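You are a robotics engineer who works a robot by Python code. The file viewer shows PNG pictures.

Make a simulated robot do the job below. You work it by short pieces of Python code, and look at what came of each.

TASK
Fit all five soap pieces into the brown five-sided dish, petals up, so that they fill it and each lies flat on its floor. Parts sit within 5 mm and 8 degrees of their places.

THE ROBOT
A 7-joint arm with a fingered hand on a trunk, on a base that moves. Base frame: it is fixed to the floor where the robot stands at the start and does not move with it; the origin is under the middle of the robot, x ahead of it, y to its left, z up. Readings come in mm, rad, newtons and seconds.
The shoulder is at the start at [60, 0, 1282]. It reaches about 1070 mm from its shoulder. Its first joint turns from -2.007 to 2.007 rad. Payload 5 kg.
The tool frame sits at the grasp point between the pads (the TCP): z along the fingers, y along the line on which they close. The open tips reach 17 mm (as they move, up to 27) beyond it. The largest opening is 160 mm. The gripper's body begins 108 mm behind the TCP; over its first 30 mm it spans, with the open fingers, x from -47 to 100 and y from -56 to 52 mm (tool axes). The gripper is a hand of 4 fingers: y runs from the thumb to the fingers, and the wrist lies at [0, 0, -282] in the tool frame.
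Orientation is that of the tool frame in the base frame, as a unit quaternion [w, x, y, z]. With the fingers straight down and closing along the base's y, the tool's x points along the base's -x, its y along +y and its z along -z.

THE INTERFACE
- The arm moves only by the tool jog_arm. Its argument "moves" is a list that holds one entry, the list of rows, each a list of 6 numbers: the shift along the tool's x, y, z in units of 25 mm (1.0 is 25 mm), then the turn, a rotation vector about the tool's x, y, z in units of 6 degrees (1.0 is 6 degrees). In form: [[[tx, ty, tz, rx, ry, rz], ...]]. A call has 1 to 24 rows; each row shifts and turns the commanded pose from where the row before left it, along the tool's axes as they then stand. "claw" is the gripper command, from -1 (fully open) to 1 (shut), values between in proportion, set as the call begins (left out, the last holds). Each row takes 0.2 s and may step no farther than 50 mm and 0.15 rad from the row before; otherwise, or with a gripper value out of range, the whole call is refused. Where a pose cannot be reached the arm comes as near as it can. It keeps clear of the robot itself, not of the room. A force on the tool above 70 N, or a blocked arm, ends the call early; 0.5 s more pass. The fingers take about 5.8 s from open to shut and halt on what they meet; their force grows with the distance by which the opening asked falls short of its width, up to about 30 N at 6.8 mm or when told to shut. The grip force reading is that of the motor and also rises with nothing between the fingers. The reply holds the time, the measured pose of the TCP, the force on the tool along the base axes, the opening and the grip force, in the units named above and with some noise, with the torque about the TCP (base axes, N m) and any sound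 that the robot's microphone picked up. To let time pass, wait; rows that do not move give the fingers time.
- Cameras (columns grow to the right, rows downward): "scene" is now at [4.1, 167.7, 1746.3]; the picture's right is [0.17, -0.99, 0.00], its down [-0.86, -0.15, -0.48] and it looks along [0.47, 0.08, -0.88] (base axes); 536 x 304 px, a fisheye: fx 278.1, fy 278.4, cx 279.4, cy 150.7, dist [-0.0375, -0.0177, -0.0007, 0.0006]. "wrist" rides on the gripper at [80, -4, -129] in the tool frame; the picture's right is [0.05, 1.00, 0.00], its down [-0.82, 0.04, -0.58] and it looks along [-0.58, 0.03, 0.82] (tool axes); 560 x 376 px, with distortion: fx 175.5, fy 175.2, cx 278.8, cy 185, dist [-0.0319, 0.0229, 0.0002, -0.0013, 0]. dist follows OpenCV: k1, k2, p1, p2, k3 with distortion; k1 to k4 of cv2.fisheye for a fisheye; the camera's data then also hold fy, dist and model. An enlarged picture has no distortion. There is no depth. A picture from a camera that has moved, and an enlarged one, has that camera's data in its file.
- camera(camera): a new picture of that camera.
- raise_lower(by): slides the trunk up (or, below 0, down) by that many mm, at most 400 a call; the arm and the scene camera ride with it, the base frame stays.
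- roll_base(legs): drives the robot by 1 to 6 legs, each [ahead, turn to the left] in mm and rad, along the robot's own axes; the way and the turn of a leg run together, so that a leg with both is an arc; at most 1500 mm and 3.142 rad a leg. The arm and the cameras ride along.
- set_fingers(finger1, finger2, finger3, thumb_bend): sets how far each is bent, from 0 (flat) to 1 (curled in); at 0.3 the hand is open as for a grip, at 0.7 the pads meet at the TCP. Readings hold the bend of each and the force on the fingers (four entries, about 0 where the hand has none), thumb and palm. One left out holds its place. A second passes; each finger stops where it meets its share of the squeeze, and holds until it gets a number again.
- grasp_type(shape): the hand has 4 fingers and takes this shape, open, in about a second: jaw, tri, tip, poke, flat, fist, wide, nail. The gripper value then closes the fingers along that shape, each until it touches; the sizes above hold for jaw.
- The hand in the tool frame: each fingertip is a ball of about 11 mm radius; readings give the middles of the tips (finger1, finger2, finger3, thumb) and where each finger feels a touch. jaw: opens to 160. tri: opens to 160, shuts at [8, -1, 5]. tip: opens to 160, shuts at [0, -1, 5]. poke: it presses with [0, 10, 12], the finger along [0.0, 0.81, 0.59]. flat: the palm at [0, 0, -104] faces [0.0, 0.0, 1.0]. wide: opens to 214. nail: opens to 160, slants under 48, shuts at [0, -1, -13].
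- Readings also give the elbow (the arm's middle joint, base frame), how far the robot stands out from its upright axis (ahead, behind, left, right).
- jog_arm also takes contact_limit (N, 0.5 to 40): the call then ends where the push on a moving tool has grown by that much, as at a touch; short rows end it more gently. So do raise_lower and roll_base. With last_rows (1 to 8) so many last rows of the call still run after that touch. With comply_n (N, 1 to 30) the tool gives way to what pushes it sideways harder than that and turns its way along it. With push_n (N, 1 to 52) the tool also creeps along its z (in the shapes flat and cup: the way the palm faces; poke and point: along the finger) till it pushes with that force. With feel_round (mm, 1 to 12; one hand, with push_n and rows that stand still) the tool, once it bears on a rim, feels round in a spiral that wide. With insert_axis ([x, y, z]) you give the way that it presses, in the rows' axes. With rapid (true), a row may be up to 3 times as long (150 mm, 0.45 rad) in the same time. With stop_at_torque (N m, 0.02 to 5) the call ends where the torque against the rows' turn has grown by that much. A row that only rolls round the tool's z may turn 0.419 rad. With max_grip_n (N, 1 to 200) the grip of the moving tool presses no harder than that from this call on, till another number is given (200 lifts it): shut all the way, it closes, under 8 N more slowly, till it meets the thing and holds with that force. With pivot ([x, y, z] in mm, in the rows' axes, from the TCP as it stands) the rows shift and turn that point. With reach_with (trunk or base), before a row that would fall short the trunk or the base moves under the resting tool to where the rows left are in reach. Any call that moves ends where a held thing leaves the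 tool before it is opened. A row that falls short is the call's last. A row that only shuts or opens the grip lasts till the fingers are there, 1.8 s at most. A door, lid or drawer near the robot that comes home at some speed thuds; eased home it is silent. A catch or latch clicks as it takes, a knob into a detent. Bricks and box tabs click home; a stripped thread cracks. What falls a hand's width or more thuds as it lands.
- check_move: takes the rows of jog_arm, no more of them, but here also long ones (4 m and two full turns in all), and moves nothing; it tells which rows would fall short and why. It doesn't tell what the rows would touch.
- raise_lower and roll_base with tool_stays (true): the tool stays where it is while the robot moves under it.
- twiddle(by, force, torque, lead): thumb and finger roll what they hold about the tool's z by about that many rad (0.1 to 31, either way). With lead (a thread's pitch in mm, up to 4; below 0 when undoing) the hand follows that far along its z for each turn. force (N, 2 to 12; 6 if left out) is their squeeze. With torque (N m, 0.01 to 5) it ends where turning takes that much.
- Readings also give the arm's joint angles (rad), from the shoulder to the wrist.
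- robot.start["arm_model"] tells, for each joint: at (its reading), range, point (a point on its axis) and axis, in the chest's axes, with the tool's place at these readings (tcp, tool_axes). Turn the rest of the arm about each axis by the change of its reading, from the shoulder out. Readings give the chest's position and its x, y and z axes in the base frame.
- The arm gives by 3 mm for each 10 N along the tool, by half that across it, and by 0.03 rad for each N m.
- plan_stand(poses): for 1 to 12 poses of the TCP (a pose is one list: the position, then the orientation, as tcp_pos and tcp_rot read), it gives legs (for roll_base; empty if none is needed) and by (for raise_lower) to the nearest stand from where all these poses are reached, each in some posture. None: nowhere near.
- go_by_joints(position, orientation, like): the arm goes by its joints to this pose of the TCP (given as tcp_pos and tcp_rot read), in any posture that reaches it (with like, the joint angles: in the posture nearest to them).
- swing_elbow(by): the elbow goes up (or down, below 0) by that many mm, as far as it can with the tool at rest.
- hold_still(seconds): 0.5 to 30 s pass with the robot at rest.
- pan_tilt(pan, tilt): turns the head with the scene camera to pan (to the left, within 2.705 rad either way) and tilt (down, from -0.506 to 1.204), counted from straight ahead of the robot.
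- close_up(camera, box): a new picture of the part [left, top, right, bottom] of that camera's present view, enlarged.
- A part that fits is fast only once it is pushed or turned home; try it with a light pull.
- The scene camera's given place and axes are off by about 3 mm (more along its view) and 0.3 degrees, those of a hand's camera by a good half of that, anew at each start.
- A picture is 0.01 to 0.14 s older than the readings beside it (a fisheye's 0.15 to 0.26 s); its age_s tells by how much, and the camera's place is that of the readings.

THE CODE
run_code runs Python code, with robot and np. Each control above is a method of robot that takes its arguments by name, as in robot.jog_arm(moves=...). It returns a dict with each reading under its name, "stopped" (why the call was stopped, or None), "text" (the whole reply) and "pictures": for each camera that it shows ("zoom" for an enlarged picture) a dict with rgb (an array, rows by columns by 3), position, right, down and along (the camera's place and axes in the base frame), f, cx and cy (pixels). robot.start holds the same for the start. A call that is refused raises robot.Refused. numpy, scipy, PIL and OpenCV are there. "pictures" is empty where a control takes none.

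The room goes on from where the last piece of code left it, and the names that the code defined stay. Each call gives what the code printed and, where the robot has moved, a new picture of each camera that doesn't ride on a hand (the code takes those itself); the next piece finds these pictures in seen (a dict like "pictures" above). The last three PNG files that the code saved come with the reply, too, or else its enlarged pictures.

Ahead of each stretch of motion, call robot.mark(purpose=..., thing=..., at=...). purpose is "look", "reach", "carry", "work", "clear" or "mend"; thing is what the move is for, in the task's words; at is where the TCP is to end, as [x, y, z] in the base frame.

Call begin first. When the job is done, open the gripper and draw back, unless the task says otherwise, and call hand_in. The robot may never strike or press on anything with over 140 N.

Request:
begin()

```text
The code runs in /workdir/runs/start0.
time: 0.0
tcp_pos: [460.7, -248.0, 1251.9]
tcp_rot: [-0.001, 0.0, 1.0, 0.0]
contact_force: [-0.2, 0.2, -0.2]
moment: [0.0, 0.01, 0.0]
gripper_width: 160.3
grip_force: 0.0
shape: jaw
bend: [0.3, 0.3, 0.3, 0.3]
finger forces: [0.1, 0.1, 0.0, 0.0, 0.0, 0.0]
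fingertips: [[29.8, 89.6, 7.2], [-0.5, 89.8, 6.5], [-30.2, 90.0, 7.8], [0.2, -91.7, 4.6]]
joint angles: [1.143, 0.182, 0.656, 1.843, -0.508, 1.367, -2.403]
elbow: [126.5, -81.3, 1650.6]
trunk travel left (down, up): [-891.0, 99.0]
robot x, y, heading: [0.3, 1.0, -0.002]
stands out: [528.0, 302.0, 345.0, 356.0]
chest position: [-0.4, -0.7, 1282.2]
chest axes: [[1.0, 0.0, 0.0], [0.0, 1.0, 0.0], [0.0, 0.0, 1.0]]
head pan, tilt: [0.173, 1.072]
at 0 s; pictures: scene
```

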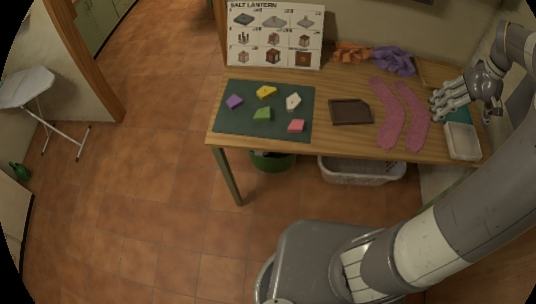

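```python
print(robot.start.keys())
for k,v in robot.start.items():
    if k not in('pictures','text'): print(k,v)
p=robot.start['pictures']['scene']
print({k:v for k,v in p.items() if k!='rgb'})
r=robot.close_up(camera='scene',box=[210,70,330,145])
z1=r['pictures']['zoom']
print({k:(v if k!='rgb' else v.shape) for k,v in z1.items()})
r=robot.close_up(camera='scene',box=[315,85,390,135])
z2=r['pictures']['zoom']
print({k:(v if k!='rgb' else v.shape) for k,v in z2.items()})
print(r['text'])
```

```text
dict_keys(['stopped', 'text', 'time', 'tcp_pos', 'tcp_rot', 'contact_force', 'moment', 'gripper_width', 'grip_force', 'shape', 'bend', 'finger forces', 'fingertips', 'joint angles', 'elbow', 'trunk travel left (down, up)', 'robot x, y, heading', 'stands out', 'chest position', 'chest axes', 'head pan, tilt', 'pictures', 'arm_model'])
stopped None
time 0.0
tcp_pos [460.7, -248.0, 1251.9]
tcp_rot [-0.001, 0.0, 1.0, 0.0]
contact_force [-0.2, 0.2, -0.2]
moment [0.0, 0.01, 0.0]
gripper_width 160.3
grip_force 0.0
shape jaw
bend [0.3, 0.3, 0.3, 0.3]
finger forces [0.1, 0.1, 0.0, 0.0, 0.0, 0.0]
fingertips [[29.8, 89.6, 7.2], [-0.5, 89.8, 6.5], [-30.2, 90.0, 7.8], [0.2, -91.7, 4.6]]
joint angles [1.143, 0.182, 0.656, 1.843, -0.508, 1.367, -2.403]
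elbow [126.5, -81.3, 1650.6]
trunk travel left (down, up) [-891.0, 99.0]
robot x, y, heading [0.3, 1.0, -0.002]
stands out [528.0, 302.0, 345.0, 356.0]
chest position [-0.4, -0.7, 1282.2]
chest axes [[1.0, 0.0, 0.0], [0.0, 1.0, 0.0], [0.0, 0.0, 1.0]]
head pan, tilt [0.173, 1.072]
arm_model {'at': [1.14319, 0.18151, 0.65694, 1.84254, -0.50807, 1.36729, -2.40297], 'range': [[-1.95477, 1.95477], [-0.31416, 2.70526], [-2.56563, 2.56563], [0.03491, 2.56563], [-2.86234, 2.86234], [-2.86234, 2.86234], [-3.00197, 3.00197]], 'point': [[60.0, 0.0, -99.9], [60.0, 0.0, 0.1], [68.6, -19.1, 114.2], [123.7, -81.6, 374.9], [239.8, -142.3, 360.4], [460.7, -247.9, 253.0], [460.7, -247.9, 183.0]], 'axis': [[0.0, 0.0, -1.0], [0.91, 0.4146, 0.0], [0.0748, -0.1643, 0.9836], [0.4716, 0.8749, 0.1103], [0.8263, -0.3948, -0.4016], [0.6404, 0.5826, -0.5004], [-0.0001, -0.0003, -1.0]], 'slides': [False, False, False, False, False, False, False], 'tcp': [460.6, -248.0, -28.7], 'tool_axes': [[-1.0, 0.0004, 0.0001], [0.0004, 1.0, -0.0003], [-0.0001, -0.0003, -1.0]]}
{'position': array([   4.1,  167.7, 1746.3]), 'right': array([ 0.1714, -0.9852,  0.    ]), 'down': array([-0.8648, -0.1504, -0.4791]), 'along': array([ 0.472 ,  0.0821, -0.8778]), 'f': 278.1, 'cx': 279.4, 'cy': 150.7, 'fy': 278.4, 'dist': array([-0.0375, -0.0177, -0.0007,  0.0006]), 'model': 'fisheye', 'age_s': 0.22}
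{'position': array([   4.1,  167.7, 1746.3]), 'right': array([ 0.1714, -0.9852,  0.    ]), 'down': array([-0.8648, -0.1504, -0.4791]), 'along': array([ 0.472 ,  0.0821, -0.8778]), 'f': 1180.1, 'cx': 311.4, 'cy': 460.8, 'age_s': 0.22, 'rgb': (536, 536, 3)}
{'position': array([   4.1,  167.7, 1746.3]), 'right': array([ 0.1714, -0.9852,  0.    ]), 'down': array([-0.8648, -0.1504, -0.4791]), 'along': array([ 0.472 ,  0.0821, -0.8778]), 'f': 1761.4, 'cx': -227.6, 'cy': 544.1, 'age_s': 0.22, 'rgb': (536, 536, 3)}
6.33 times; it has an f, cx and cy of its own
at 0 s; pictures: 002_zoom.png, 003_zoom.png
```

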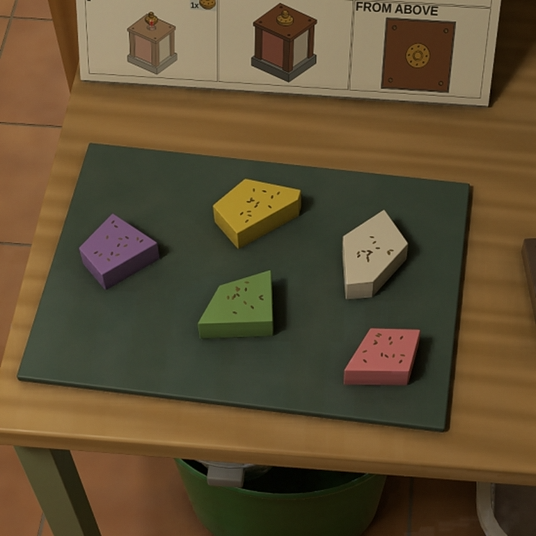

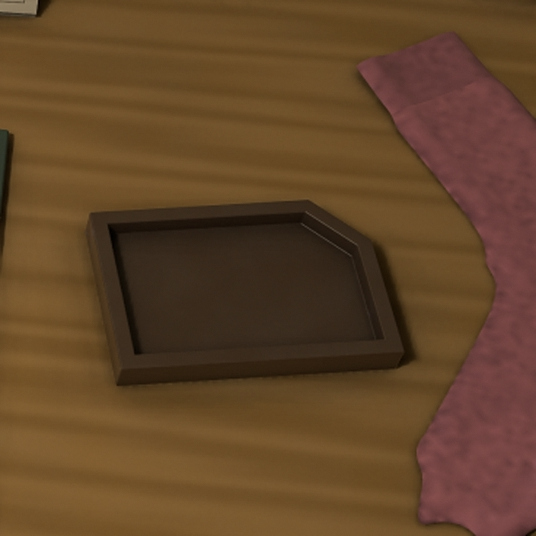

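```python
from PIL import Image
import cv2, pickle
r=robot.camera(camera='wrist')
w0=r['pictures']['wrist']
print({k:(v if k!='rgb' else v.shape) for k,v in w0.items()})
Image.fromarray(w0['rgb']).resize((1120,752),Image.LANCZOS).save('w0.png')
boxes={'purple':(234,102),'yellow':(266,92),'white':(293,101),'green':(263,114),'pink':(296,126)}
Z={}
for k,(u,v) in boxes.items():
    Z[k]=robot.close_up(camera='scene',box=[u-20,v-20,u+20,v+20])['pictures']['zoom']
    print(k,{a:(b if a!='rgb' else b.shape) for a,b in Z[k].items()})
Z['dish']=robot.close_up(camera='scene',box=[323,84,379,140])['pictures']['zoom']
im=np.vstack([np.hstack([Z[k]['rgb'] for k in ['purple','yellow','white']]),np.hstack([Z[k]['rgb'] for k in ['green','pink','dish']])])
Image.fromarray(im).save('all.png')
```

```text
{'position': array([ 379.1, -252.3, 1382.2]), 'right': array([-5.150e-02,  9.987e-01,  2.000e-04]), 'down': array([0.8156, 0.042 , 0.5771]), 'along': array([ 0.5763,  0.0299, -0.8167]), 'f': 175.5, 'cx': 278.8, 'cy': 185.0, 'fy': 175.2, 'dist': array([-0.0319,  0.0229,  0.0002, -0.0013,  0.    ]), 'model': 'radial', 'age_s': 0.024, 'rgb': (376, 560, 3)}
purple {'position': array([   4.1,  167.7, 1746.3]), 'right': array([ 0.1714, -0.9852,  0.    ]), 'down': array([-0.8648, -0.1504, -0.4791]), 'along': array([ 0.472 ,  0.0821, -0.8778]), 'f': 1999.5, 'cx': 605.3, 'cy': 629.6, 'age_s': 0.22, 'rgb': (536, 536, 3)}
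yellow {'position': array([   4.1,  167.7, 1746.3]), 'right': array([ 0.1714, -0.9852,  0.    ]), 'down': array([-0.8648, -0.1504, -0.4791]), 'along': array([ 0.472 ,  0.0821, -0.8778]), 'f': 1999.5, 'cx': 368.1, 'cy': 700.6, 'age_s': 0.22, 'rgb': (536, 536, 3)}
white {'position': array([   4.1,  167.7, 1746.3]), 'right': array([ 0.1714, -0.9852,  0.    ]), 'down': array([-0.8648, -0.1504, -0.4791]), 'along': array([ 0.472 ,  0.0821, -0.8778]), 'f': 1999.5, 'cx': 166.6, 'cy': 632.6, 'age_s': 0.22, 'rgb': (536, 536, 3)}
green {'position': array([   4.1,  167.7, 1746.3]), 'right': array([ 0.1714, -0.9852,  0.    ]), 'down': array([-0.8648, -0.1504, -0.4791]), 'along': array([ 0.472 ,  0.0821, -0.8778]), 'f': 1999.5, 'cx': 388.9, 'cy': 535.8, 'age_s': 0.22, 'rgb': (536, 536, 3)}
pink {'position': array([   4.1,  167.7, 1746.3]), 'right': array([ 0.1714, -0.9852,  0.    ]), 'down': array([-0.8648, -0.1504, -0.4791]), 'along': array([ 0.472 ,  0.0821, -0.8778]), 'f': 1999.5, 'cx': 146.7, 'cy': 448.0, 'age_s': 0.22, 'rgb': (536, 536, 3)}
at 0 s; pictures: w0.png, all.png
```

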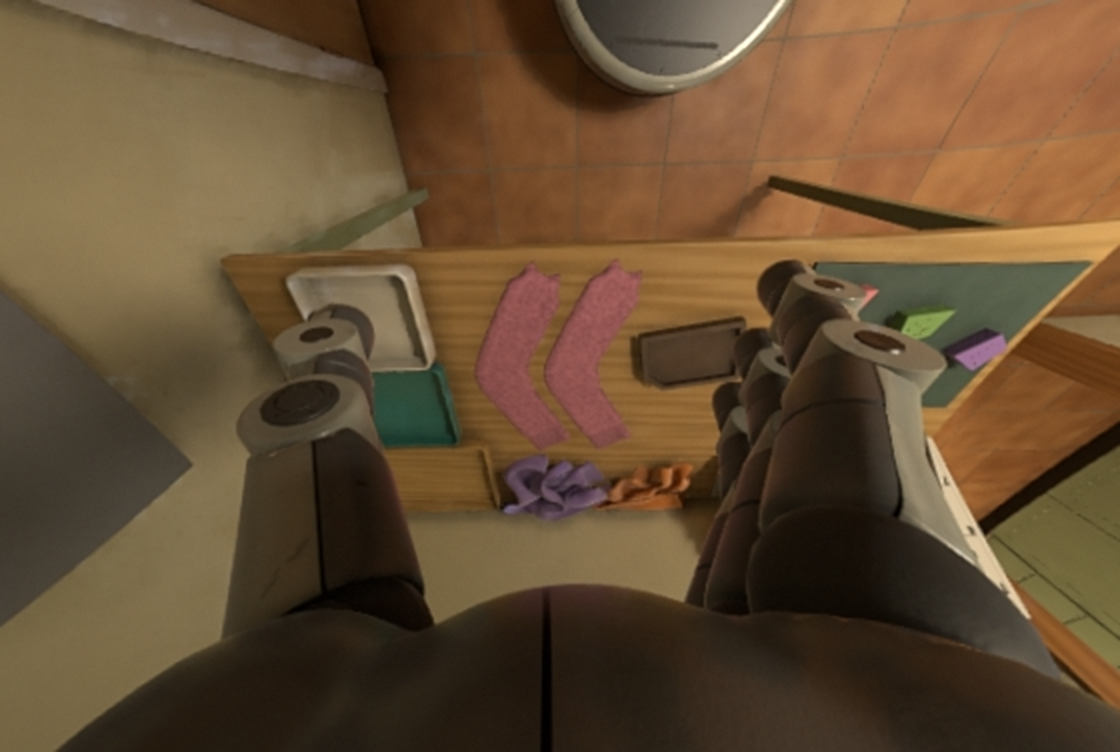

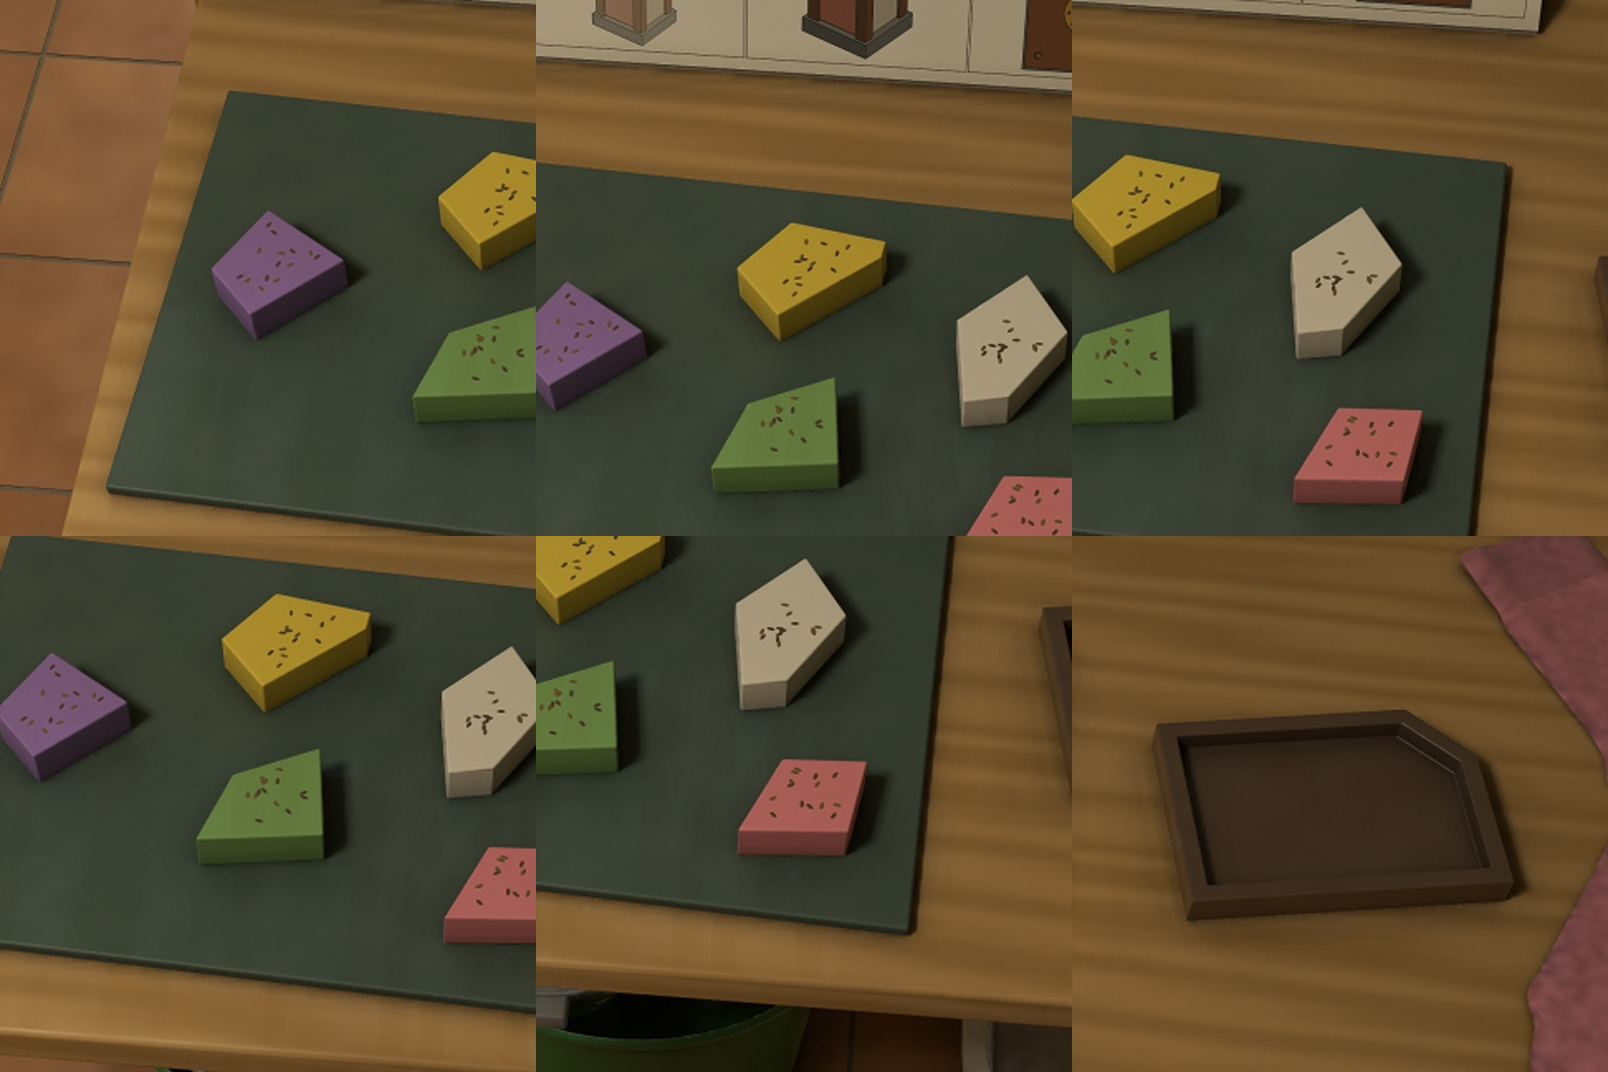

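```python
W1=robot.close_up(camera='wrist',box=[300,135,395,215])['pictures']['zoom']
W2=robot.close_up(camera='wrist',box=[425,120,555,210])['pictures']['zoom']
for w in (W1,W2): print({k:(v if k!='rgb' else v.shape) for k,v in w.items()})
def up(img,box,s):
    l,t,r,b=box
    return np.array(Image.fromarray(img[t:b,l:r]).resize(((r-l)*s,(b-t)*s),Image.BICUBIC))
Image.fromarray(W1['rgb']).resize((W1['rgb'].shape[1]*2,W1['rgb'].shape[0]*2),Image.BICUBIC).save('a.png')
Image.fromarray(W2['rgb']).resize((W2['rgb'].shape[1]*2,W2['rgb'].shape[0]*2),Image.BICUBIC).save('b.png')
d=Z['dish']; print({k:(v if k!='rgb' else v.shape) for k,v in d.items()})
g=(255*(d['rgb']/255.)**0.6).astype(np.uint8)
Image.fromarray(up(g,(60,150,460,400),3)).save('c.png')
```

```text
{'position': array([ 379.1, -252.3, 1382.2]), 'right': array([-5.150e-02,  9.987e-01,  2.000e-04]), 'down': array([0.8156, 0.042 , 0.5771]), 'along': array([ 0.5763,  0.0299, -0.8167]), 'f': 811.8, 'cx': -41.5, 'cy': 234.6, 'age_s': 0.024, 'rgb': (375, 560, 3)}
{'position': array([ 379.1, -252.3, 1382.2]), 'right': array([-5.150e-02,  9.987e-01,  2.000e-04]), 'down': array([0.8156, 0.042 , 0.5771]), 'along': array([ 0.5763,  0.0299, -0.8167]), 'f': 722.0, 'cx': -570.8, 'cy': 271.2, 'age_s': 0.024, 'rgb': (375, 560, 3)}
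{'position': array([   4.1,  167.7, 1746.3]), 'right': array([ 0.1714, -0.9852,  0.    ]), 'down': array([-0.8648, -0.1504, -0.4791]), 'along': array([ 0.472 ,  0.0821, -0.8778]), 'f': 1999.5, 'cx': -275.6, 'cy': 564.1, 'age_s': 0.22, 'rgb': (536, 536, 3)}
at 0 s; pictures: a.png, b.png, c.png
```

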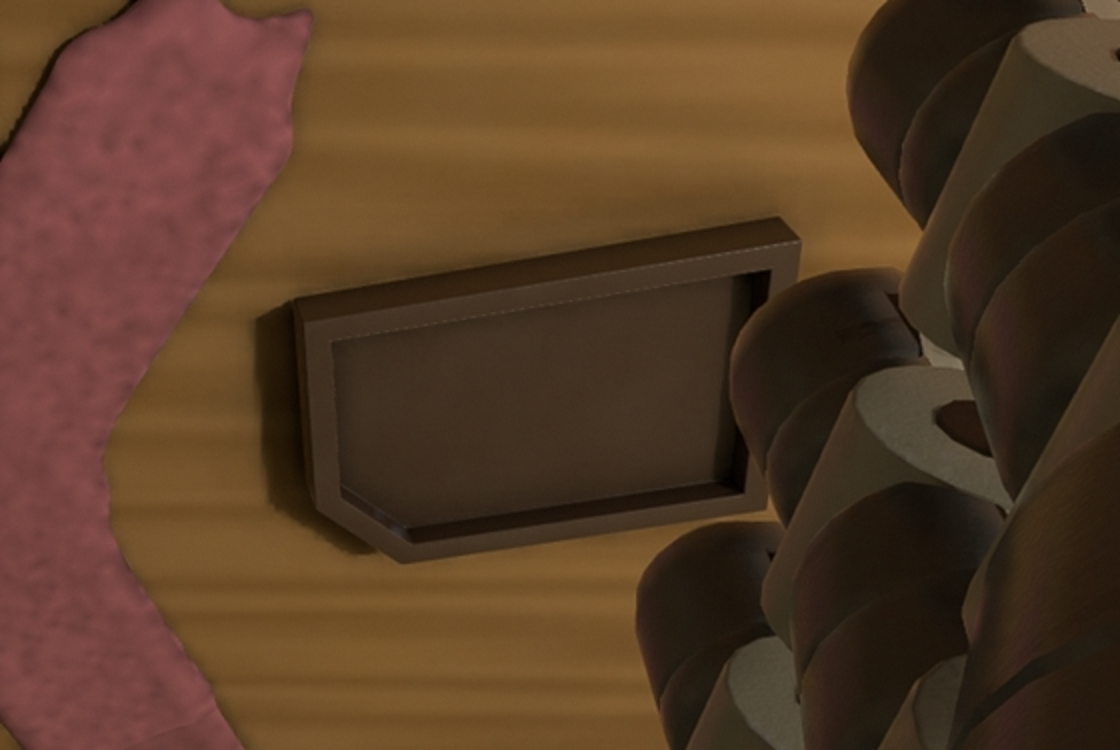

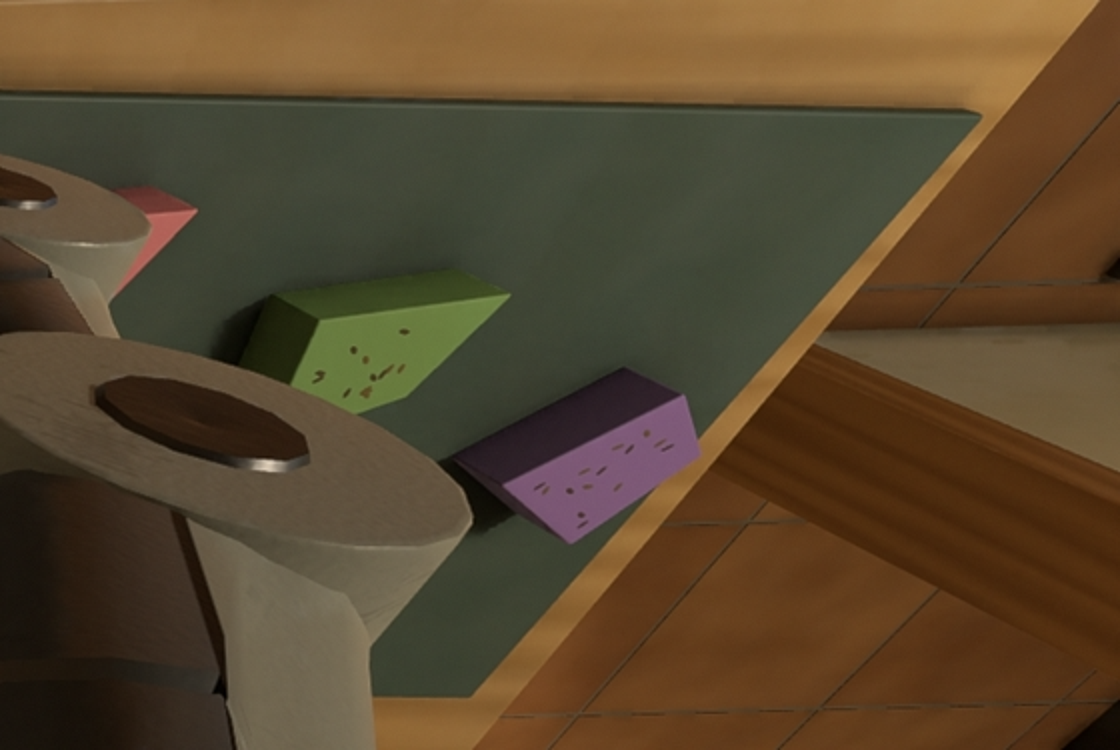

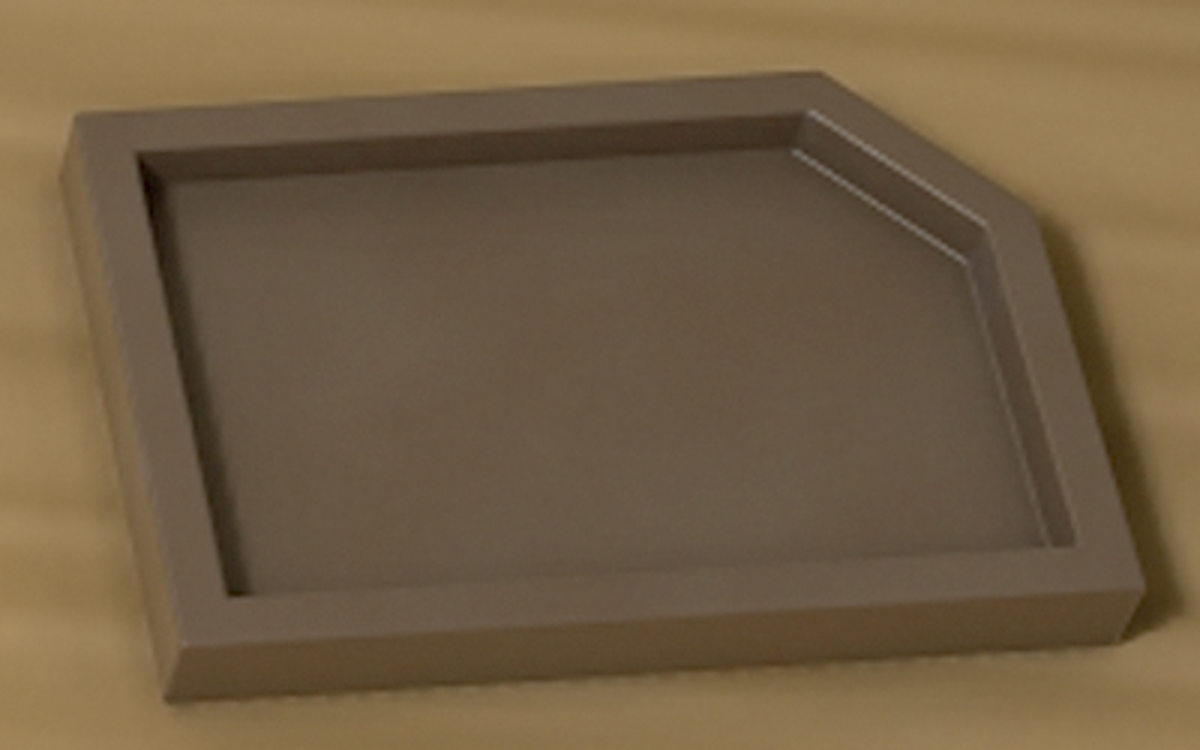

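```python
def ray(c,u,v):
    d=c['along']+c['right']*(u-c['cx'])/c['f']+c['down']*(v-c['cy'])/c['f']
    return np.array(c['position'],float),d/np.linalg.norm(d)
def onz(c,u,v,z):
    o,d=ray(c,u,v); return o+d*(z-o[2])/d[2]
def proj(c,P):
    P=np.atleast_2d(P)-c['position']
    zz=P@c['along']
    return np.stack([c['cx']+c['f']*(P@c['right'])/zz,c['cy']+c['f']*(P@c['down'])/zz],1)
def tri(*rs):
    A=np.zeros((3,3));b=np.zeros(3)
    for o,d in rs:
        M=np.eye(3)-np.outer(d,d);A+=M;b+=M@o
    P=np.linalg.solve(A,b)
    return P,[np.linalg.norm(np.cross(P-o,d)) for o,d in rs]
def un(u,v,s,l=0,t=0): return ((u+.5)/s-.5+l,(v+.5)/s-.5+t)
np.set_printoptions(precision=1,suppress=True,linewidth=150)
D=Z['dish']
prs={'in NL':((228,596),(771,270)),'in NR':((1076,546),(331,341)),'in FR1':((988,225),(342,497)),'in FR2':((812,111),(412,543)),'in FL':((136,153),(745,493)),
'out NL':((183,644),(801,241)),'out NR':((1144,588),(305,322)),'bot NL':((168,702),(779,216)),'bot NR':((1120,642),(293,298)),'floor FR2':((793,150),(408,527)),'floor FR1':((966,264),(341,485))}
for k,(a,b) in prs.items():
    print(k,*tri(ray(D,*un(*a,3,60,150)),ray(W1,*un(*b,2))))
for k,c,a,b in [('g1','green',(197,839-536),(511,294)),('g2','green',(323,834-536),(319,320)),('g1b','green',(199,863-536),(455,269)),('g2b','green',(323,859-536),(272,295)),('p1','purple',(255,315),(685,394)),('p2','purple',(345,262),(503,485)),('p3','purple',(268,211),(570,544)),('p4','purple',(212,269),(701,456)),('mat','purple',(107,487),(982,115)),('mat2','purple',(230,91),(471,696))]:
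    print(k,*tri(ray(Z[c],*a),ray(W2,*un(*b,2))))
```

```text
in NL [633.   58.4 880.8] [np.float64(0.26975899951042126), np.float64(0.26975899951027144)]
in NR [670.6 -88.1 878.6] [np.float64(0.4011381853513183), np.float64(0.4011381853510886)]
in FR1 [737.5 -71.1 881.3] [np.float64(0.4162436769166228), np.float64(0.4162436769167113)]
in FR2 [758.7 -39.  880.8] [np.float64(0.5759462336638288), np.float64(0.575946233663822)]
in FL [727.7  82.2 881.3] [np.float64(0.3524570788567622), np.float64(0.35245707885694016)]
out NL [621.9  65.2 880.1] [np.float64(0.39499383072915056), np.float64(0.39499383072894245)]
out NR [662.4 -99.4 880.2] [np.float64(0.3904626961966507), np.float64(0.39046269619668694)]
bot NL [621.1  64.8 863. ] [np.float64(0.5776439243309619), np.float64(0.5776439243307727)]
bot NR [ 662.4 -100.5  863.4] [np.float64(0.6354037745304772), np.float64(0.6354037745305812)]
floor FR2 [758.1 -38.2 870.7] [np.float64(0.25936505067949805), np.float64(0.2593650506792481)]
floor FR1 [737.  -69.7 872.2] [np.float64(0.7129630617677238), np.float64(0.7129630617680961)]
g1 [580.2 368.8 894.3] [np.float64(0.3753095246703627), np.float64(0.3753095246703799)]
g2 [594.4 305.  894.1] [np.float64(0.5614482964088692), np.float64(0.5614482964087967)]
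g1b [581.  369.9 870.8] [np.float64(0.503339498066148), np.float64(0.5033394980659391)]
g2b [594.6 305.8 871.4] [np.float64(0.2590882066278888), np.float64(0.2590882066276733)]
p1 [616.1 462.5 896.4] [np.float64(0.16930118946364128), np.float64(0.16930118946356906)]
p2 [660.7 424.4 894.6] [np.float64(0.07662358681188745), np.float64(0.07662358681179997)]
p3 [688.3 474.5 893.6] [np.float64(0.24715398876459563), np.float64(0.24715398876459735)]
p4 [643.8 493.9 894.2] [np.float64(0.09633284187961202), np.float64(0.09633284187959221)]
mat [513.8 519.1 869.8] [np.float64(0.35230606809483983), np.float64(0.3523060680948557)]
mat2 [790.1 527.2 870.5] [np.float64(0.7163160870244872), np.float64(0.7163160870245162)]
at 0 s; pictures: none, as the robot has not moved
```

```python
def rect(c,ctr,z,half=55,s=5):
    # top view: image up = +x, image right = -y
    n=int(2*half*s)
    jj,ii=np.meshgrid(np.arange(n),np.arange(n))
    X=ctr[0]+half-(ii+.5)/s; Y=ctr[1]+half-(jj+.5)/s
    uv=proj(c,np.stack([X.ravel(),Y.ravel(),np.full(n*n,z)],1)).astype(np.float32)
    return cv2.remap(c['rgb'],uv[:,0].reshape(n,n),uv[:,1].reshape(n,n),cv2.INTER_CUBIC)
px={'purple':[(255,315),(345,262),(268,211),(212,269)],
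'yellow':[(779-536,315),(885-536,255),(886-536,241),(792-536,223),(738-536,268)],
'white':[(1296-1072,332),(1342-1072,329),(1401-1072,261),(1361-1072,208),(1292-1072,252)],
'green':[(197,839-536),(323,834-536),(319,749-536),(233,775-536)],
'pink':[(739-536,828-536),(846-536,828-536),(866-536,762-536),(783-536,759-536)]}
ims=[]
for k in px:
    P=np.array([onz(Z[k],*p,894.3) for p in px[k]]); print(k,P[:,:2].tolist())
    u,v=np.mean(px[k],0).astype(int)
    ims.append(up(Z[k]['rgb'],(u-95,v-85,u+85,v+95),3))
ims.append(ims[0]*0)
Image.fromarray(np.vstack([np.hstack(ims[:3]),np.hstack(ims[3:])])).save('a.png')
ims=[rect(Z[k],np.mean([onz(Z[k],*p,894.3) for p in px[k]],0),894.3) for k in px]
ims.append(ims[0]*0)
Image.fromarray(np.vstack([np.hstack(ims[:3]),np.hstack(ims[3:])])).save('b.png')
```

```text
purple [[617.8557316207218, 463.26486345633776], [660.779508943874, 424.47645461848253], [688.0391696633027, 474.29110339865076], [643.8543474091634, 493.915882248156]]
yellow [[685.4030342822781, 355.0907812466032], [736.8229730142584, 305.85845838861906], [746.8401498484585, 307.0840646475506], [750.7322844065435, 361.0766833029018], [713.8183158907611, 383.94094146398527]]
white [[645.8517040752494, 248.5131178918349], [651.9710359555396, 224.83713280150215], [702.5857433153441, 200.1409690544114], [735.4172180584105, 226.68598018564043], [698.5964085428348, 259.1349799573458]]
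green [[580.6254085261772, 368.9462060270111], [594.9227534462057, 305.18894488425246], [648.7213446706363, 317.5903607844116], [624.0799669207789, 359.12183959914495]]
pink [[555.8966011741697, 234.70444542039004], [565.1951668019005, 181.25668079705002], [607.2210144535948, 176.4642011112439], [601.731377699495, 218.99665866114802]]
at 0 s; pictures: a.png, b.png
```

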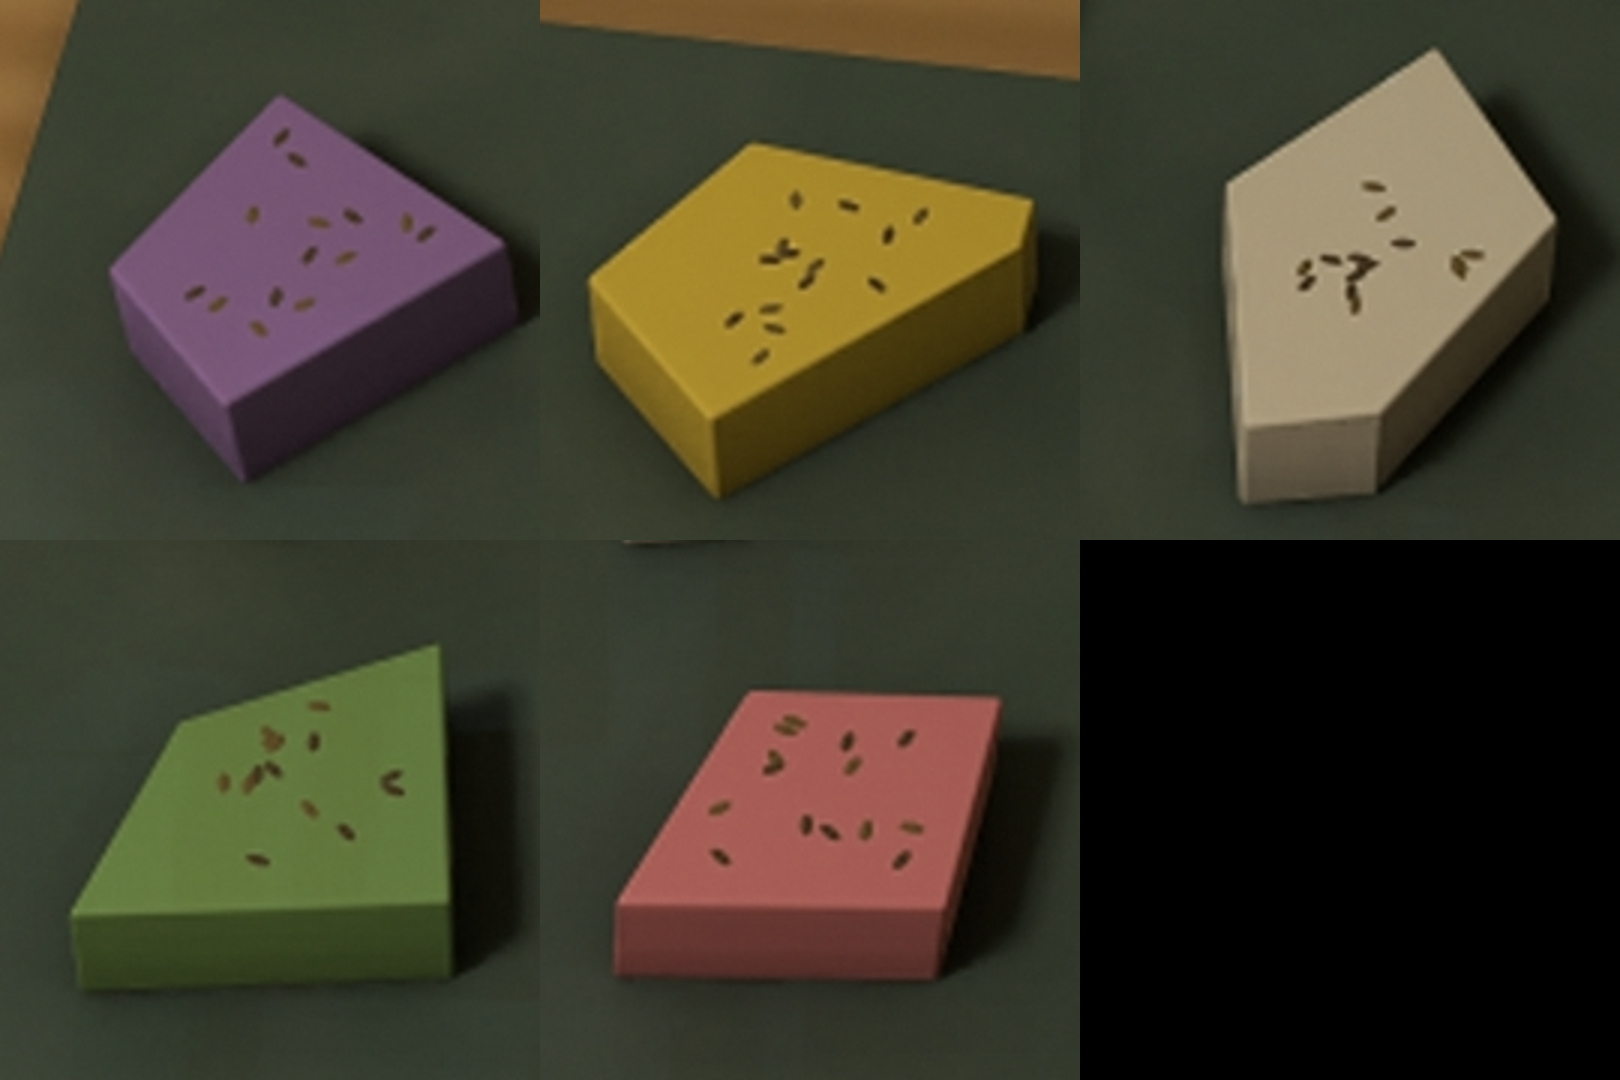

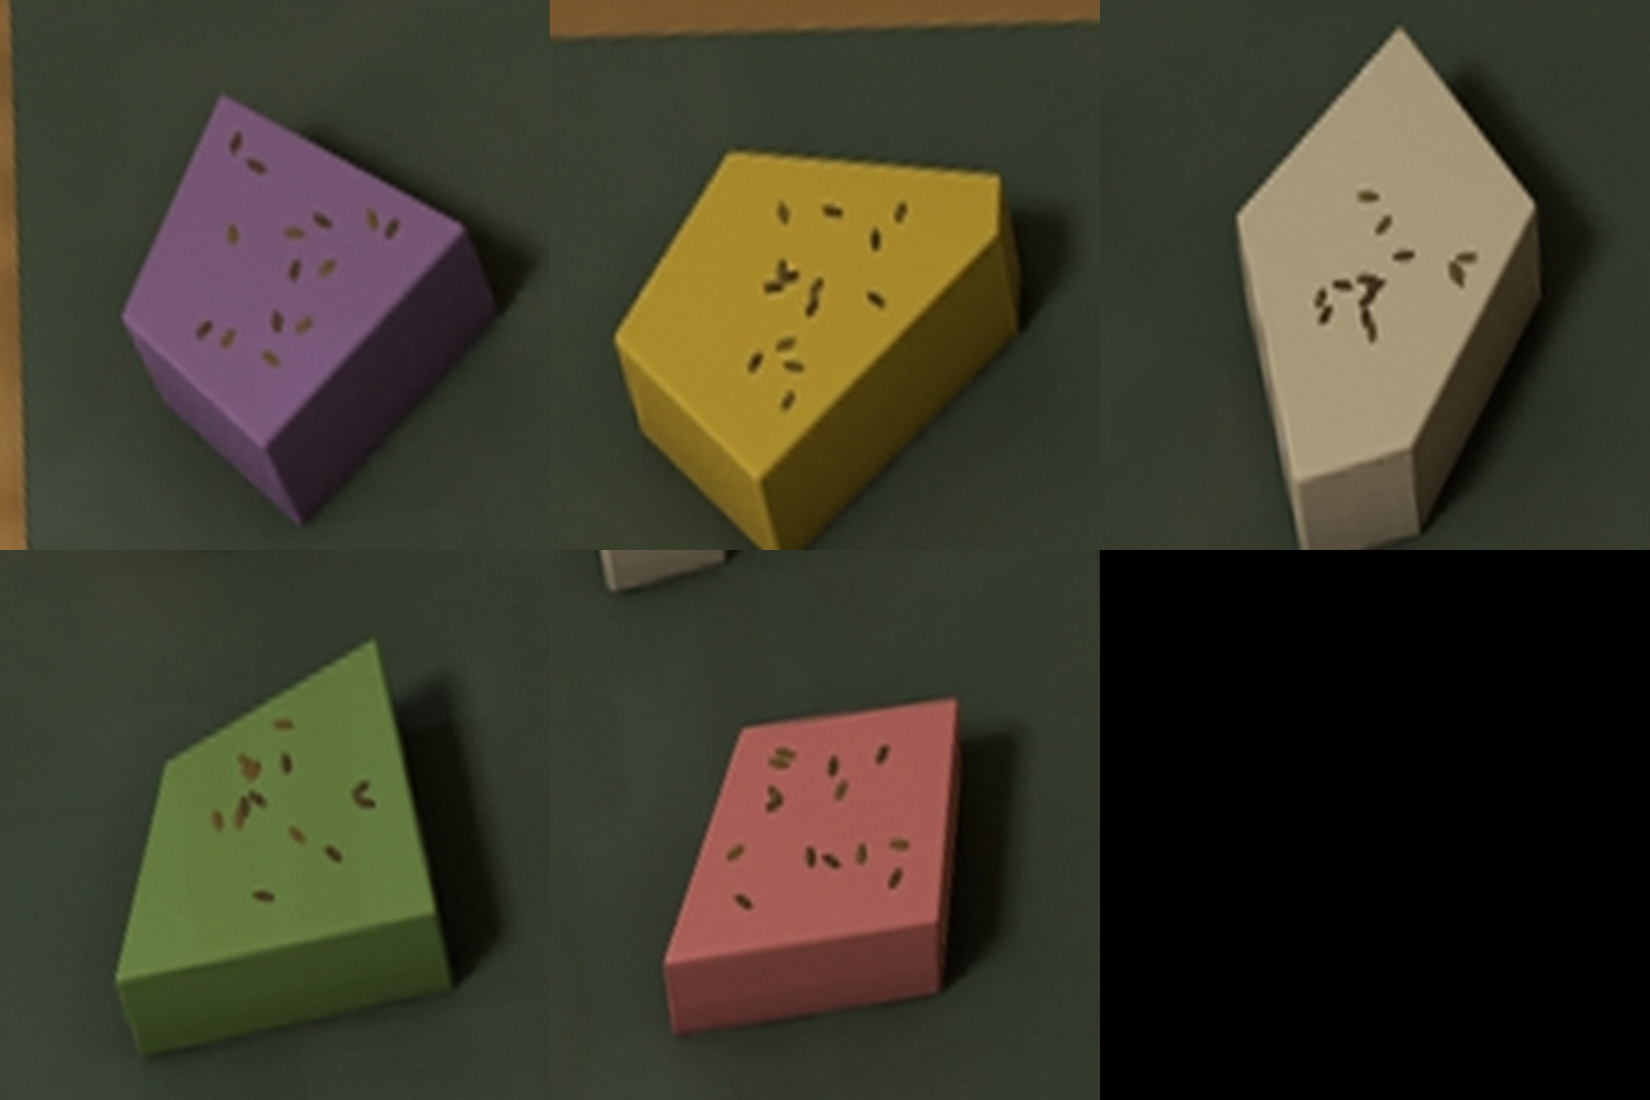

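```python
rp={'purple':[(265,447),(464,227),(222,94),(122,318)],
'yellow':[(760-550,480),(1000-550,233),(1000-550,176),(730-550,151),(614-550,339)],
'white':[(1298-1100,483),(1412-1100,447),(1536-1100,205),(1400-1100,25),(1237-1100,216)],
'green':[(117,980-550),(436,912-550),(375,638-550),(166,763-550)],
'pink':[(665-550,963-550),(938-550,921-550),(957-550,698-550),(742-550,728-550)]}
PC={}
for k in rp:
    ctr=np.mean([onz(Z[k],*p,894.3) for p in px[k]],0)
    PC[k]=np.array([[ctr[0]+55-(v+.5)/5,ctr[1]+55-(u+.5)/5] for u,v in rp[k]])
DI=np.array([onz(D,*un(*prs[k][0],3,60,150),880.6)[:2] for k in ['in NL','in NR','in FR1','in FR2','in FL']])
def info(P):
    n=len(P);E=np.roll(P,-1,0)-P;L=np.linalg.norm(E,axis=1)
    a=np.degrees(np.arctan2(E[:,1],E[:,0]))
    ang=180-((a-np.roll(a,1))%360)
    A=.5*np.sum(P[:,0]*np.roll(P[:,1],-1)-P[:,1]*np.roll(P[:,0],-1))
    return L,ang,a,A
for k,P in list(PC.items())+[('dish',DI)]:
    L,ang,a,A=info(P);print(k,'\n',P.round(1).tolist(),'\n L',L,'ang',ang,'dir',a,'A',round(A))
print(sum(info(P)[3] for P in PC.values()))
```

```text
purple 
 [[618.1, 465.9], [662.1, 426.1], [688.7, 474.5], [643.9, 494.5]] 
 L [59.3 55.2 49.1 38.5] ang [ 90.1  76.7  85.3 108. ] dir [ -42.1   61.2  155.9 -132.1] A 2493
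yellow 
 [[685.6, 355.5], [735.0, 307.5], [746.4, 307.5], [751.4, 361.5], [713.8, 384.7]] 
 L [68.9 11.4 54.2 44.2 40.6] ang [ 90.2 135.8  95.3 116.4 102.3] dir [ -44.2    0.    84.7  148.3 -134. ] A 2911
white 
 [[645.2, 247.2], [652.4, 224.4], [700.8, 199.6], [736.8, 226.8], [698.6, 259.4]] 
 L [23.9 54.4 45.1 50.2 54.8] ang [ 85.3 134.7 115.8  77.6 126.7] dir [ -72.5  -27.1   37.1  139.5 -167.1] A 3179
green 
 [[581.0, 369.2], [594.6, 305.4], [649.4, 317.6], [624.4, 359.4]] 
 L [65.2 56.1 48.7 44.5] ang [ 65.2  89.5  71.7 133.6] dir [-78.   12.6 120.9 167.3] A 2616
pink 
 [[554.8, 234.8], [563.2, 180.2], [607.8, 176.4], [601.8, 219.4]] 
 L [55.2 44.8 43.4 49.5] ang [ 63.1 103.6  77.2 116.1] dir [-81.3  -4.9  97.9 161.9] A 2166
dish 
 [[633.5, 58.4], [669.6, -87.5], [738.6, -71.2], [759.7, -39.1], [728.7, 82.2]] 
 L [150.3  70.9  38.4 125.2  98.1] ang [ 90.1  90.7 136.4 132.5  90.3] dir [ -76.1   13.2   56.8  104.3 -166. ] A 14522
13364.499999999949
at 0 s; pictures: none, as the robot has not moved
```

```python
from scipy.spatial.transform import Rotation as Ro, Slerp
from scipy.optimize import least_squares, minimize
def R2(a): a=np.radians(a); return np.array([[np.cos(a),-np.sin(a)],[np.sin(a),np.cos(a)]])
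def cen(P):
    Q=np.roll(P,-1,0);c=P[:,0]*Q[:,1]-P[:,1]*Q[:,0]
    return ((P+Q)*c[:,None]).sum(0)/(3*c.sum())
def nrm(P):
    E=np.roll(P,-1,0)-P;E=E/np.linalg.norm(E,axis=1)[:,None];return np.stack([E[:,1],-E[:,0]],1)
names=['yellow','white','green','purple','pink']
rot0=dict(purple=-34,yellow=58,white=131,green=182,pink=-71)
uv0=dict(purple=(28,24),yellow=(127,34),white=(95,73),green=(27,74),pink=(78,25))
walls=[('purple',0,0),('purple',3,4),('pink',1,0),('yellow',4,0),('yellow',0,1),('yellow',1,2),('white',0,2),('white',1,3),('green',0,3),('green',1,4)]
pairs=[('purple',1,'pink',0),('pink',2,'yellow',3),('yellow',2,'white',4),('white',3,'pink',3),('white',2,'green',3),('green',2,'purple',2)]
def layout(PC,DI):
    def place(x): return {k:(PC[k]-cen(PC[k]))@R2(x[3*i+2]).T+x[3*i:3*i+2] for i,k in enumerate(names)}
    def res(x):
        L=place(x);r=[]
        for k,e,w in walls:
            for j in (e,(e+1)%len(L[k])): r.append(-(L[k][j]-DI[w])@nrm(DI)[w]-x[15])
        for a,e,b,f in pairs:
            for j in (e,(e+1)%len(L[a])): r.append((L[a][j]-L[b][f])@nrm(L[b])[f]-x[16])
        return np.array(r)
    x0=np.concatenate([[*(DI[0]+R2(-76.1)@uv0[k]),rot0[k]] for k in names]+[[1,1]])
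    s=least_squares(res,x0);return s.x,place(s.x),s.fun
xl,LAY,fr=layout(PC,DI);print(xl,fr)
GE=dict(yellow=(0,3),white=(1,3),green=(0,2),purple=(3,1),pink=(0,2))
def pinch(P,e):
    n=nrm(P);d=n[e[0]]-n[e[1]];d/=np.linalg.norm(d);c=cen(P)
    pts=[c+d*((P[i]-c)@n[i])/(d@n[i]) for i in e]
    balls=[p+11*n[i] for p,i in zip(pts,e)]
    return d,pts,balls
S=3
im=np.full((300*S,680*S,3),255,np.uint8)
def tp(p): return (int((540-p[1])*S),int((800-p[0])*S))
col=dict(yellow=(200,170,0),white=(140,140,120),green=(40,160,40),purple=(140,50,170),pink=(240,90,110))
cv2.polylines(im,[np.array([tp(p) for p in DI])],True,(90,50,20),1)
for k in names:
    for P in (PC[k],LAY[k]):
        cv2.polylines(im,[np.array([tp(p) for p in P])],True,col[k],2)
        d,pts,balls=pinch(P,GE[k])
        for b in balls: cv2.circle(im,tp(b),11*S,col[k],1)
        print(k,np.mean(balls,0),round(np.degrees(np.arctan2(d[1],d[0])),1),'w',round(np.linalg.norm(balls[0]-balls[1])-22,1))
Image.fromarray(im).save('a.png')
for i in range(3):
    r=robot.camera(camera='wrist');print(r.keys(),r['pictures']['wrist']['position'],r['text'])
```

```text
[698.1 -57.7  58.  727.9 -14.3 130.9 712.2  49.2 181.5 663.8  35.2 -33.9 677.3 -11.4 -71.4   1.5   1.5] [-0.2 -0.1  0.1  0.1  0.1 -0.1  0.   0.1 -0.4  0.2  0.   0.2 -0.1  0.6  0.1 -0.5  0.4 -0.6  0.1  0.1  0.   0.  -0.1  0.1  0.5 -0.5  0.1  0.   0.5
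 -0.2 -0.3 -0.1]
yellow [724.7 350.4] -127.9 w 47.5
yellow [696.  -55.6] -69.9 w 47.5
white [692.  232.1] -123.8 w 50.5
white [725.9 -13.3] 7.1 w 50.5
green [610.8 337.9] -158.5 w 46.3
green [712.7  47.5] 22.9 w 46.3
purple [653.6 465.6] 144.6 w 53.5
purple [664.5  37.1] 110.7 w 53.5
pink [581.9 203. ] -171.7 w 43.9
pink [677.7 -12.3] 116.9 w 43.9
dict_keys(['stopped', 'text', 'taken', 'pictures']) [ 379.1 -252.3 1382.2] taken
dict_keys(['stopped', 'text', 'taken', 'pictures']) [ 379.1 -252.3 1382.2] taken
dict_keys(['stopped', 'text', 'taken', 'pictures']) [ 379.1 -252.3 1382.2] taken
at 0 s; pictures: none, as the robot has not moved
```

View /workdir/runs/start0/a.png

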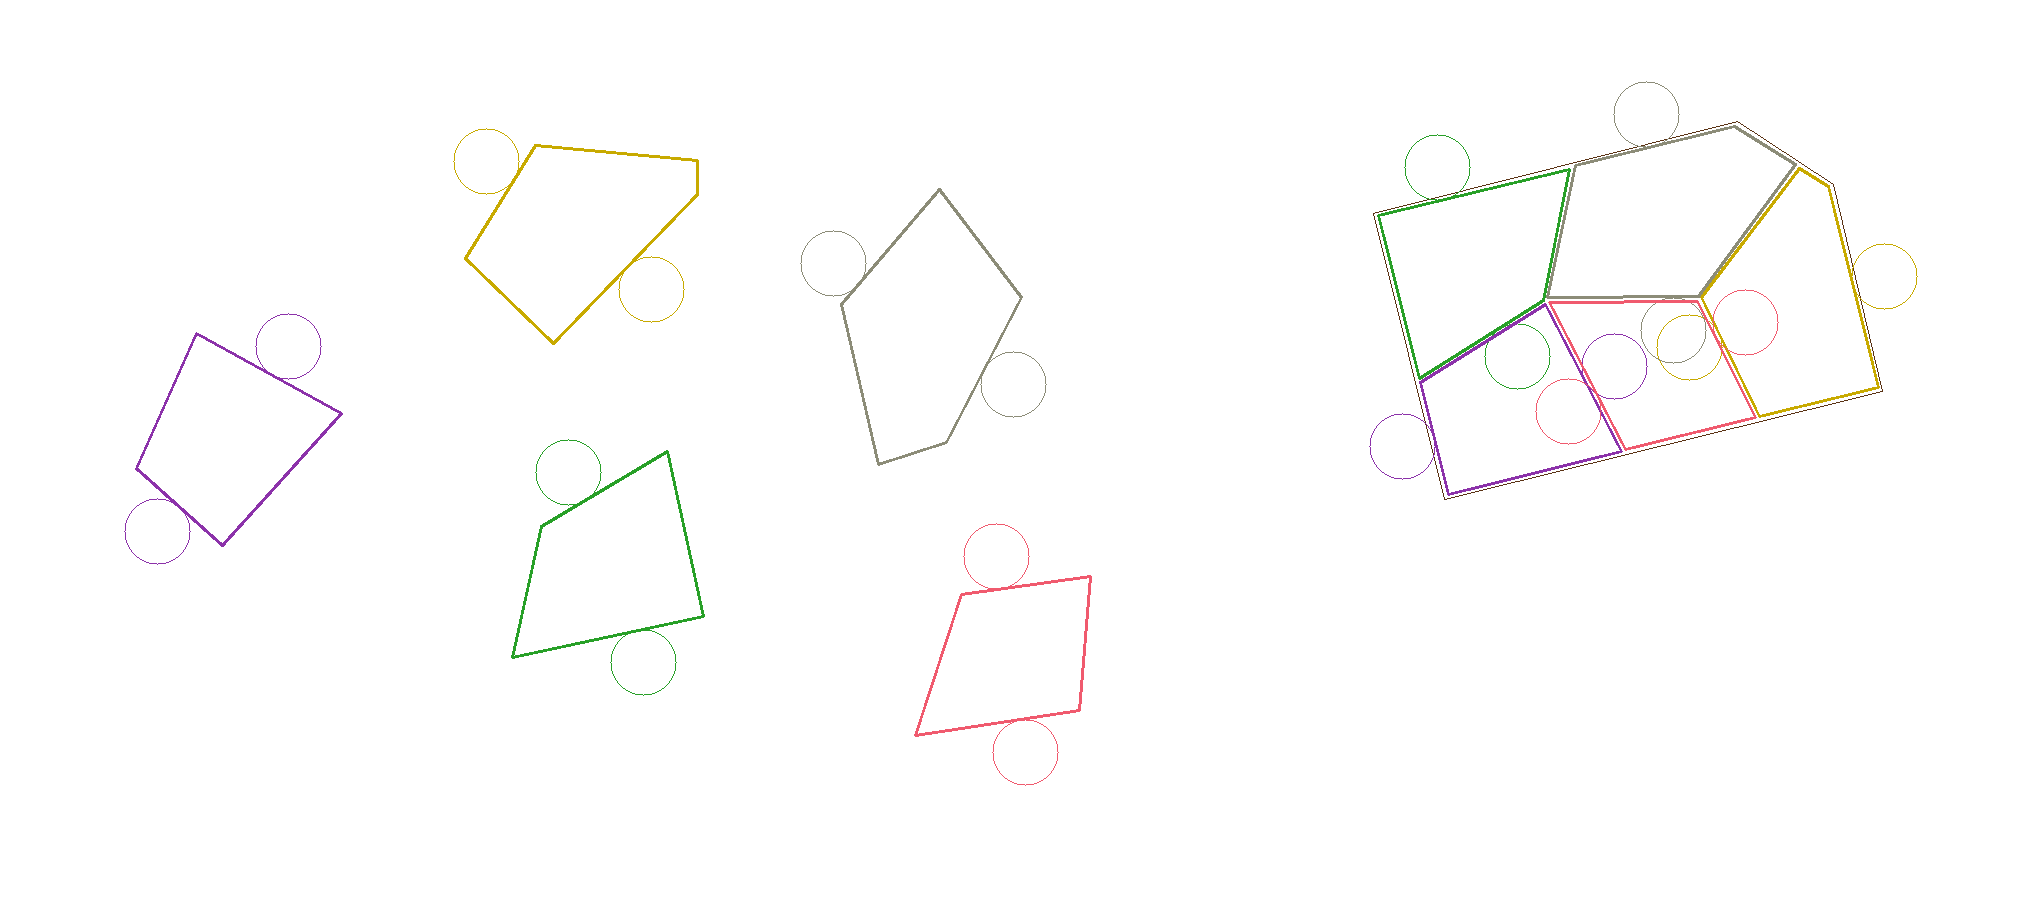

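```python
def Rphi(phi):
    a=np.radians(phi);y=np.array([np.cos(a),np.sin(a),0]);z=np.array([0,0,-1.]);return np.stack([np.cross(y,z),y,z],1)
def q2R(q): return Ro.from_quat([q[1],q[2],q[3],q[0]]).as_matrix()
def R2q(R): q=Ro.from_matrix(R).as_quat();return [q[3],q[0],q[1],q[2]]
def rows_from(poses):
    out=[]
    for (p0,R0),(p1,R1) in zip(poses[:-1],poses[1:]):
        out.append([*(R0.T@(np.array(p1)-p0)/25),*(np.degrees(Ro.from_matrix(R0.T@R1).as_rotvec())/6)])
    return [[float(x) for x in r] for r in out]
def chk(wps,n=3):
    poses=[(np.array(wps[0][:3],float),Rphi(wps[0][3]))]
    for a,b in zip(wps[:-1],wps[1:]):
        for t in np.arange(1,n+1)/n:
            w=np.array(a)*(1-t)+np.array(b)*t;poses.append((w[:3],Rphi(w[3])))
    try:
        r=robot.check_move(moves=[rows_from(poses)]);print(r['text'])
    except robot.Refused as e: print('refused',e)
s0=[460,-248,1253,90]
chk([s0,[725,350,960,52],[725,350,895,52],[696,-56,900,110],[692,232,900,56],[726,-13,900,187]])
chk([s0,[725,350,900,52],[696,-56,900,110],[692,232,900,56],[726,-13,900,187],[611,338,900,201.5],[713,47,900,23],[654,466,900,-35],[664,37,900,-69]])
chk([s0,[725,350,900,-128],[696,-56,900,-70],[692,232,900,-124],[726,-13,900,7],[611,338,900,21.5],[713,47,900,-157],[654,466,900,-35],[664,37,900,-69]])
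P=[[725,350,900,52],[696,-56,900,110],[692,232,900,56],[726,-13,900,187],[611,338,900,201.5],[713,47,900,23],[654,466,900,-35],[664,37,900,-69]]
print(robot.plan_stand(poses=[p[:3]+[float(x) for x in R2q(Rphi(p[3]))] for p in P])['text'])
```

```text
would fall short: row 15 (row 15: joint 7 at its end (1 is at the shoulder); short by 5.0 mm and 0.052 rad; another posture of the arm reaches the last pose; with reach_with the robot looks for a place from which the rows are in reach)
fingertips at the last pose, as now bent (base frame): [[641.0, -54.0, 893.0], [638.0, -24.0, 893.0], [634.0, 6.0, 893.0], [818.0, -2.0, 895.0]]
would fall short: row 12 (row 12: joint 7 at its end (1 is at the shoulder); short by 5.0 mm and 0.052 rad; another posture of the arm reaches the last pose; with reach_with the robot looks for a place from which the rows are in reach)
fingertips at the last pose, as now bent (base frame): [[725.0, -36.0, 893.0], [697.0, -47.0, 893.0], [669.0, -58.0, 893.0], [632.0, 123.0, 895.0]]
every row is in reach
fingertips at the last pose, as now bent (base frame): [[725.0, -36.0, 893.0], [697.0, -47.0, 893.0], [669.0, -58.0, 893.0], [632.0, 123.0, 895.0]]
legs: [[0.0, 0.464], [167.7, 0.0], [0.0, -0.464]]
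by: 0.0
at 0 s; pictures: scene
```

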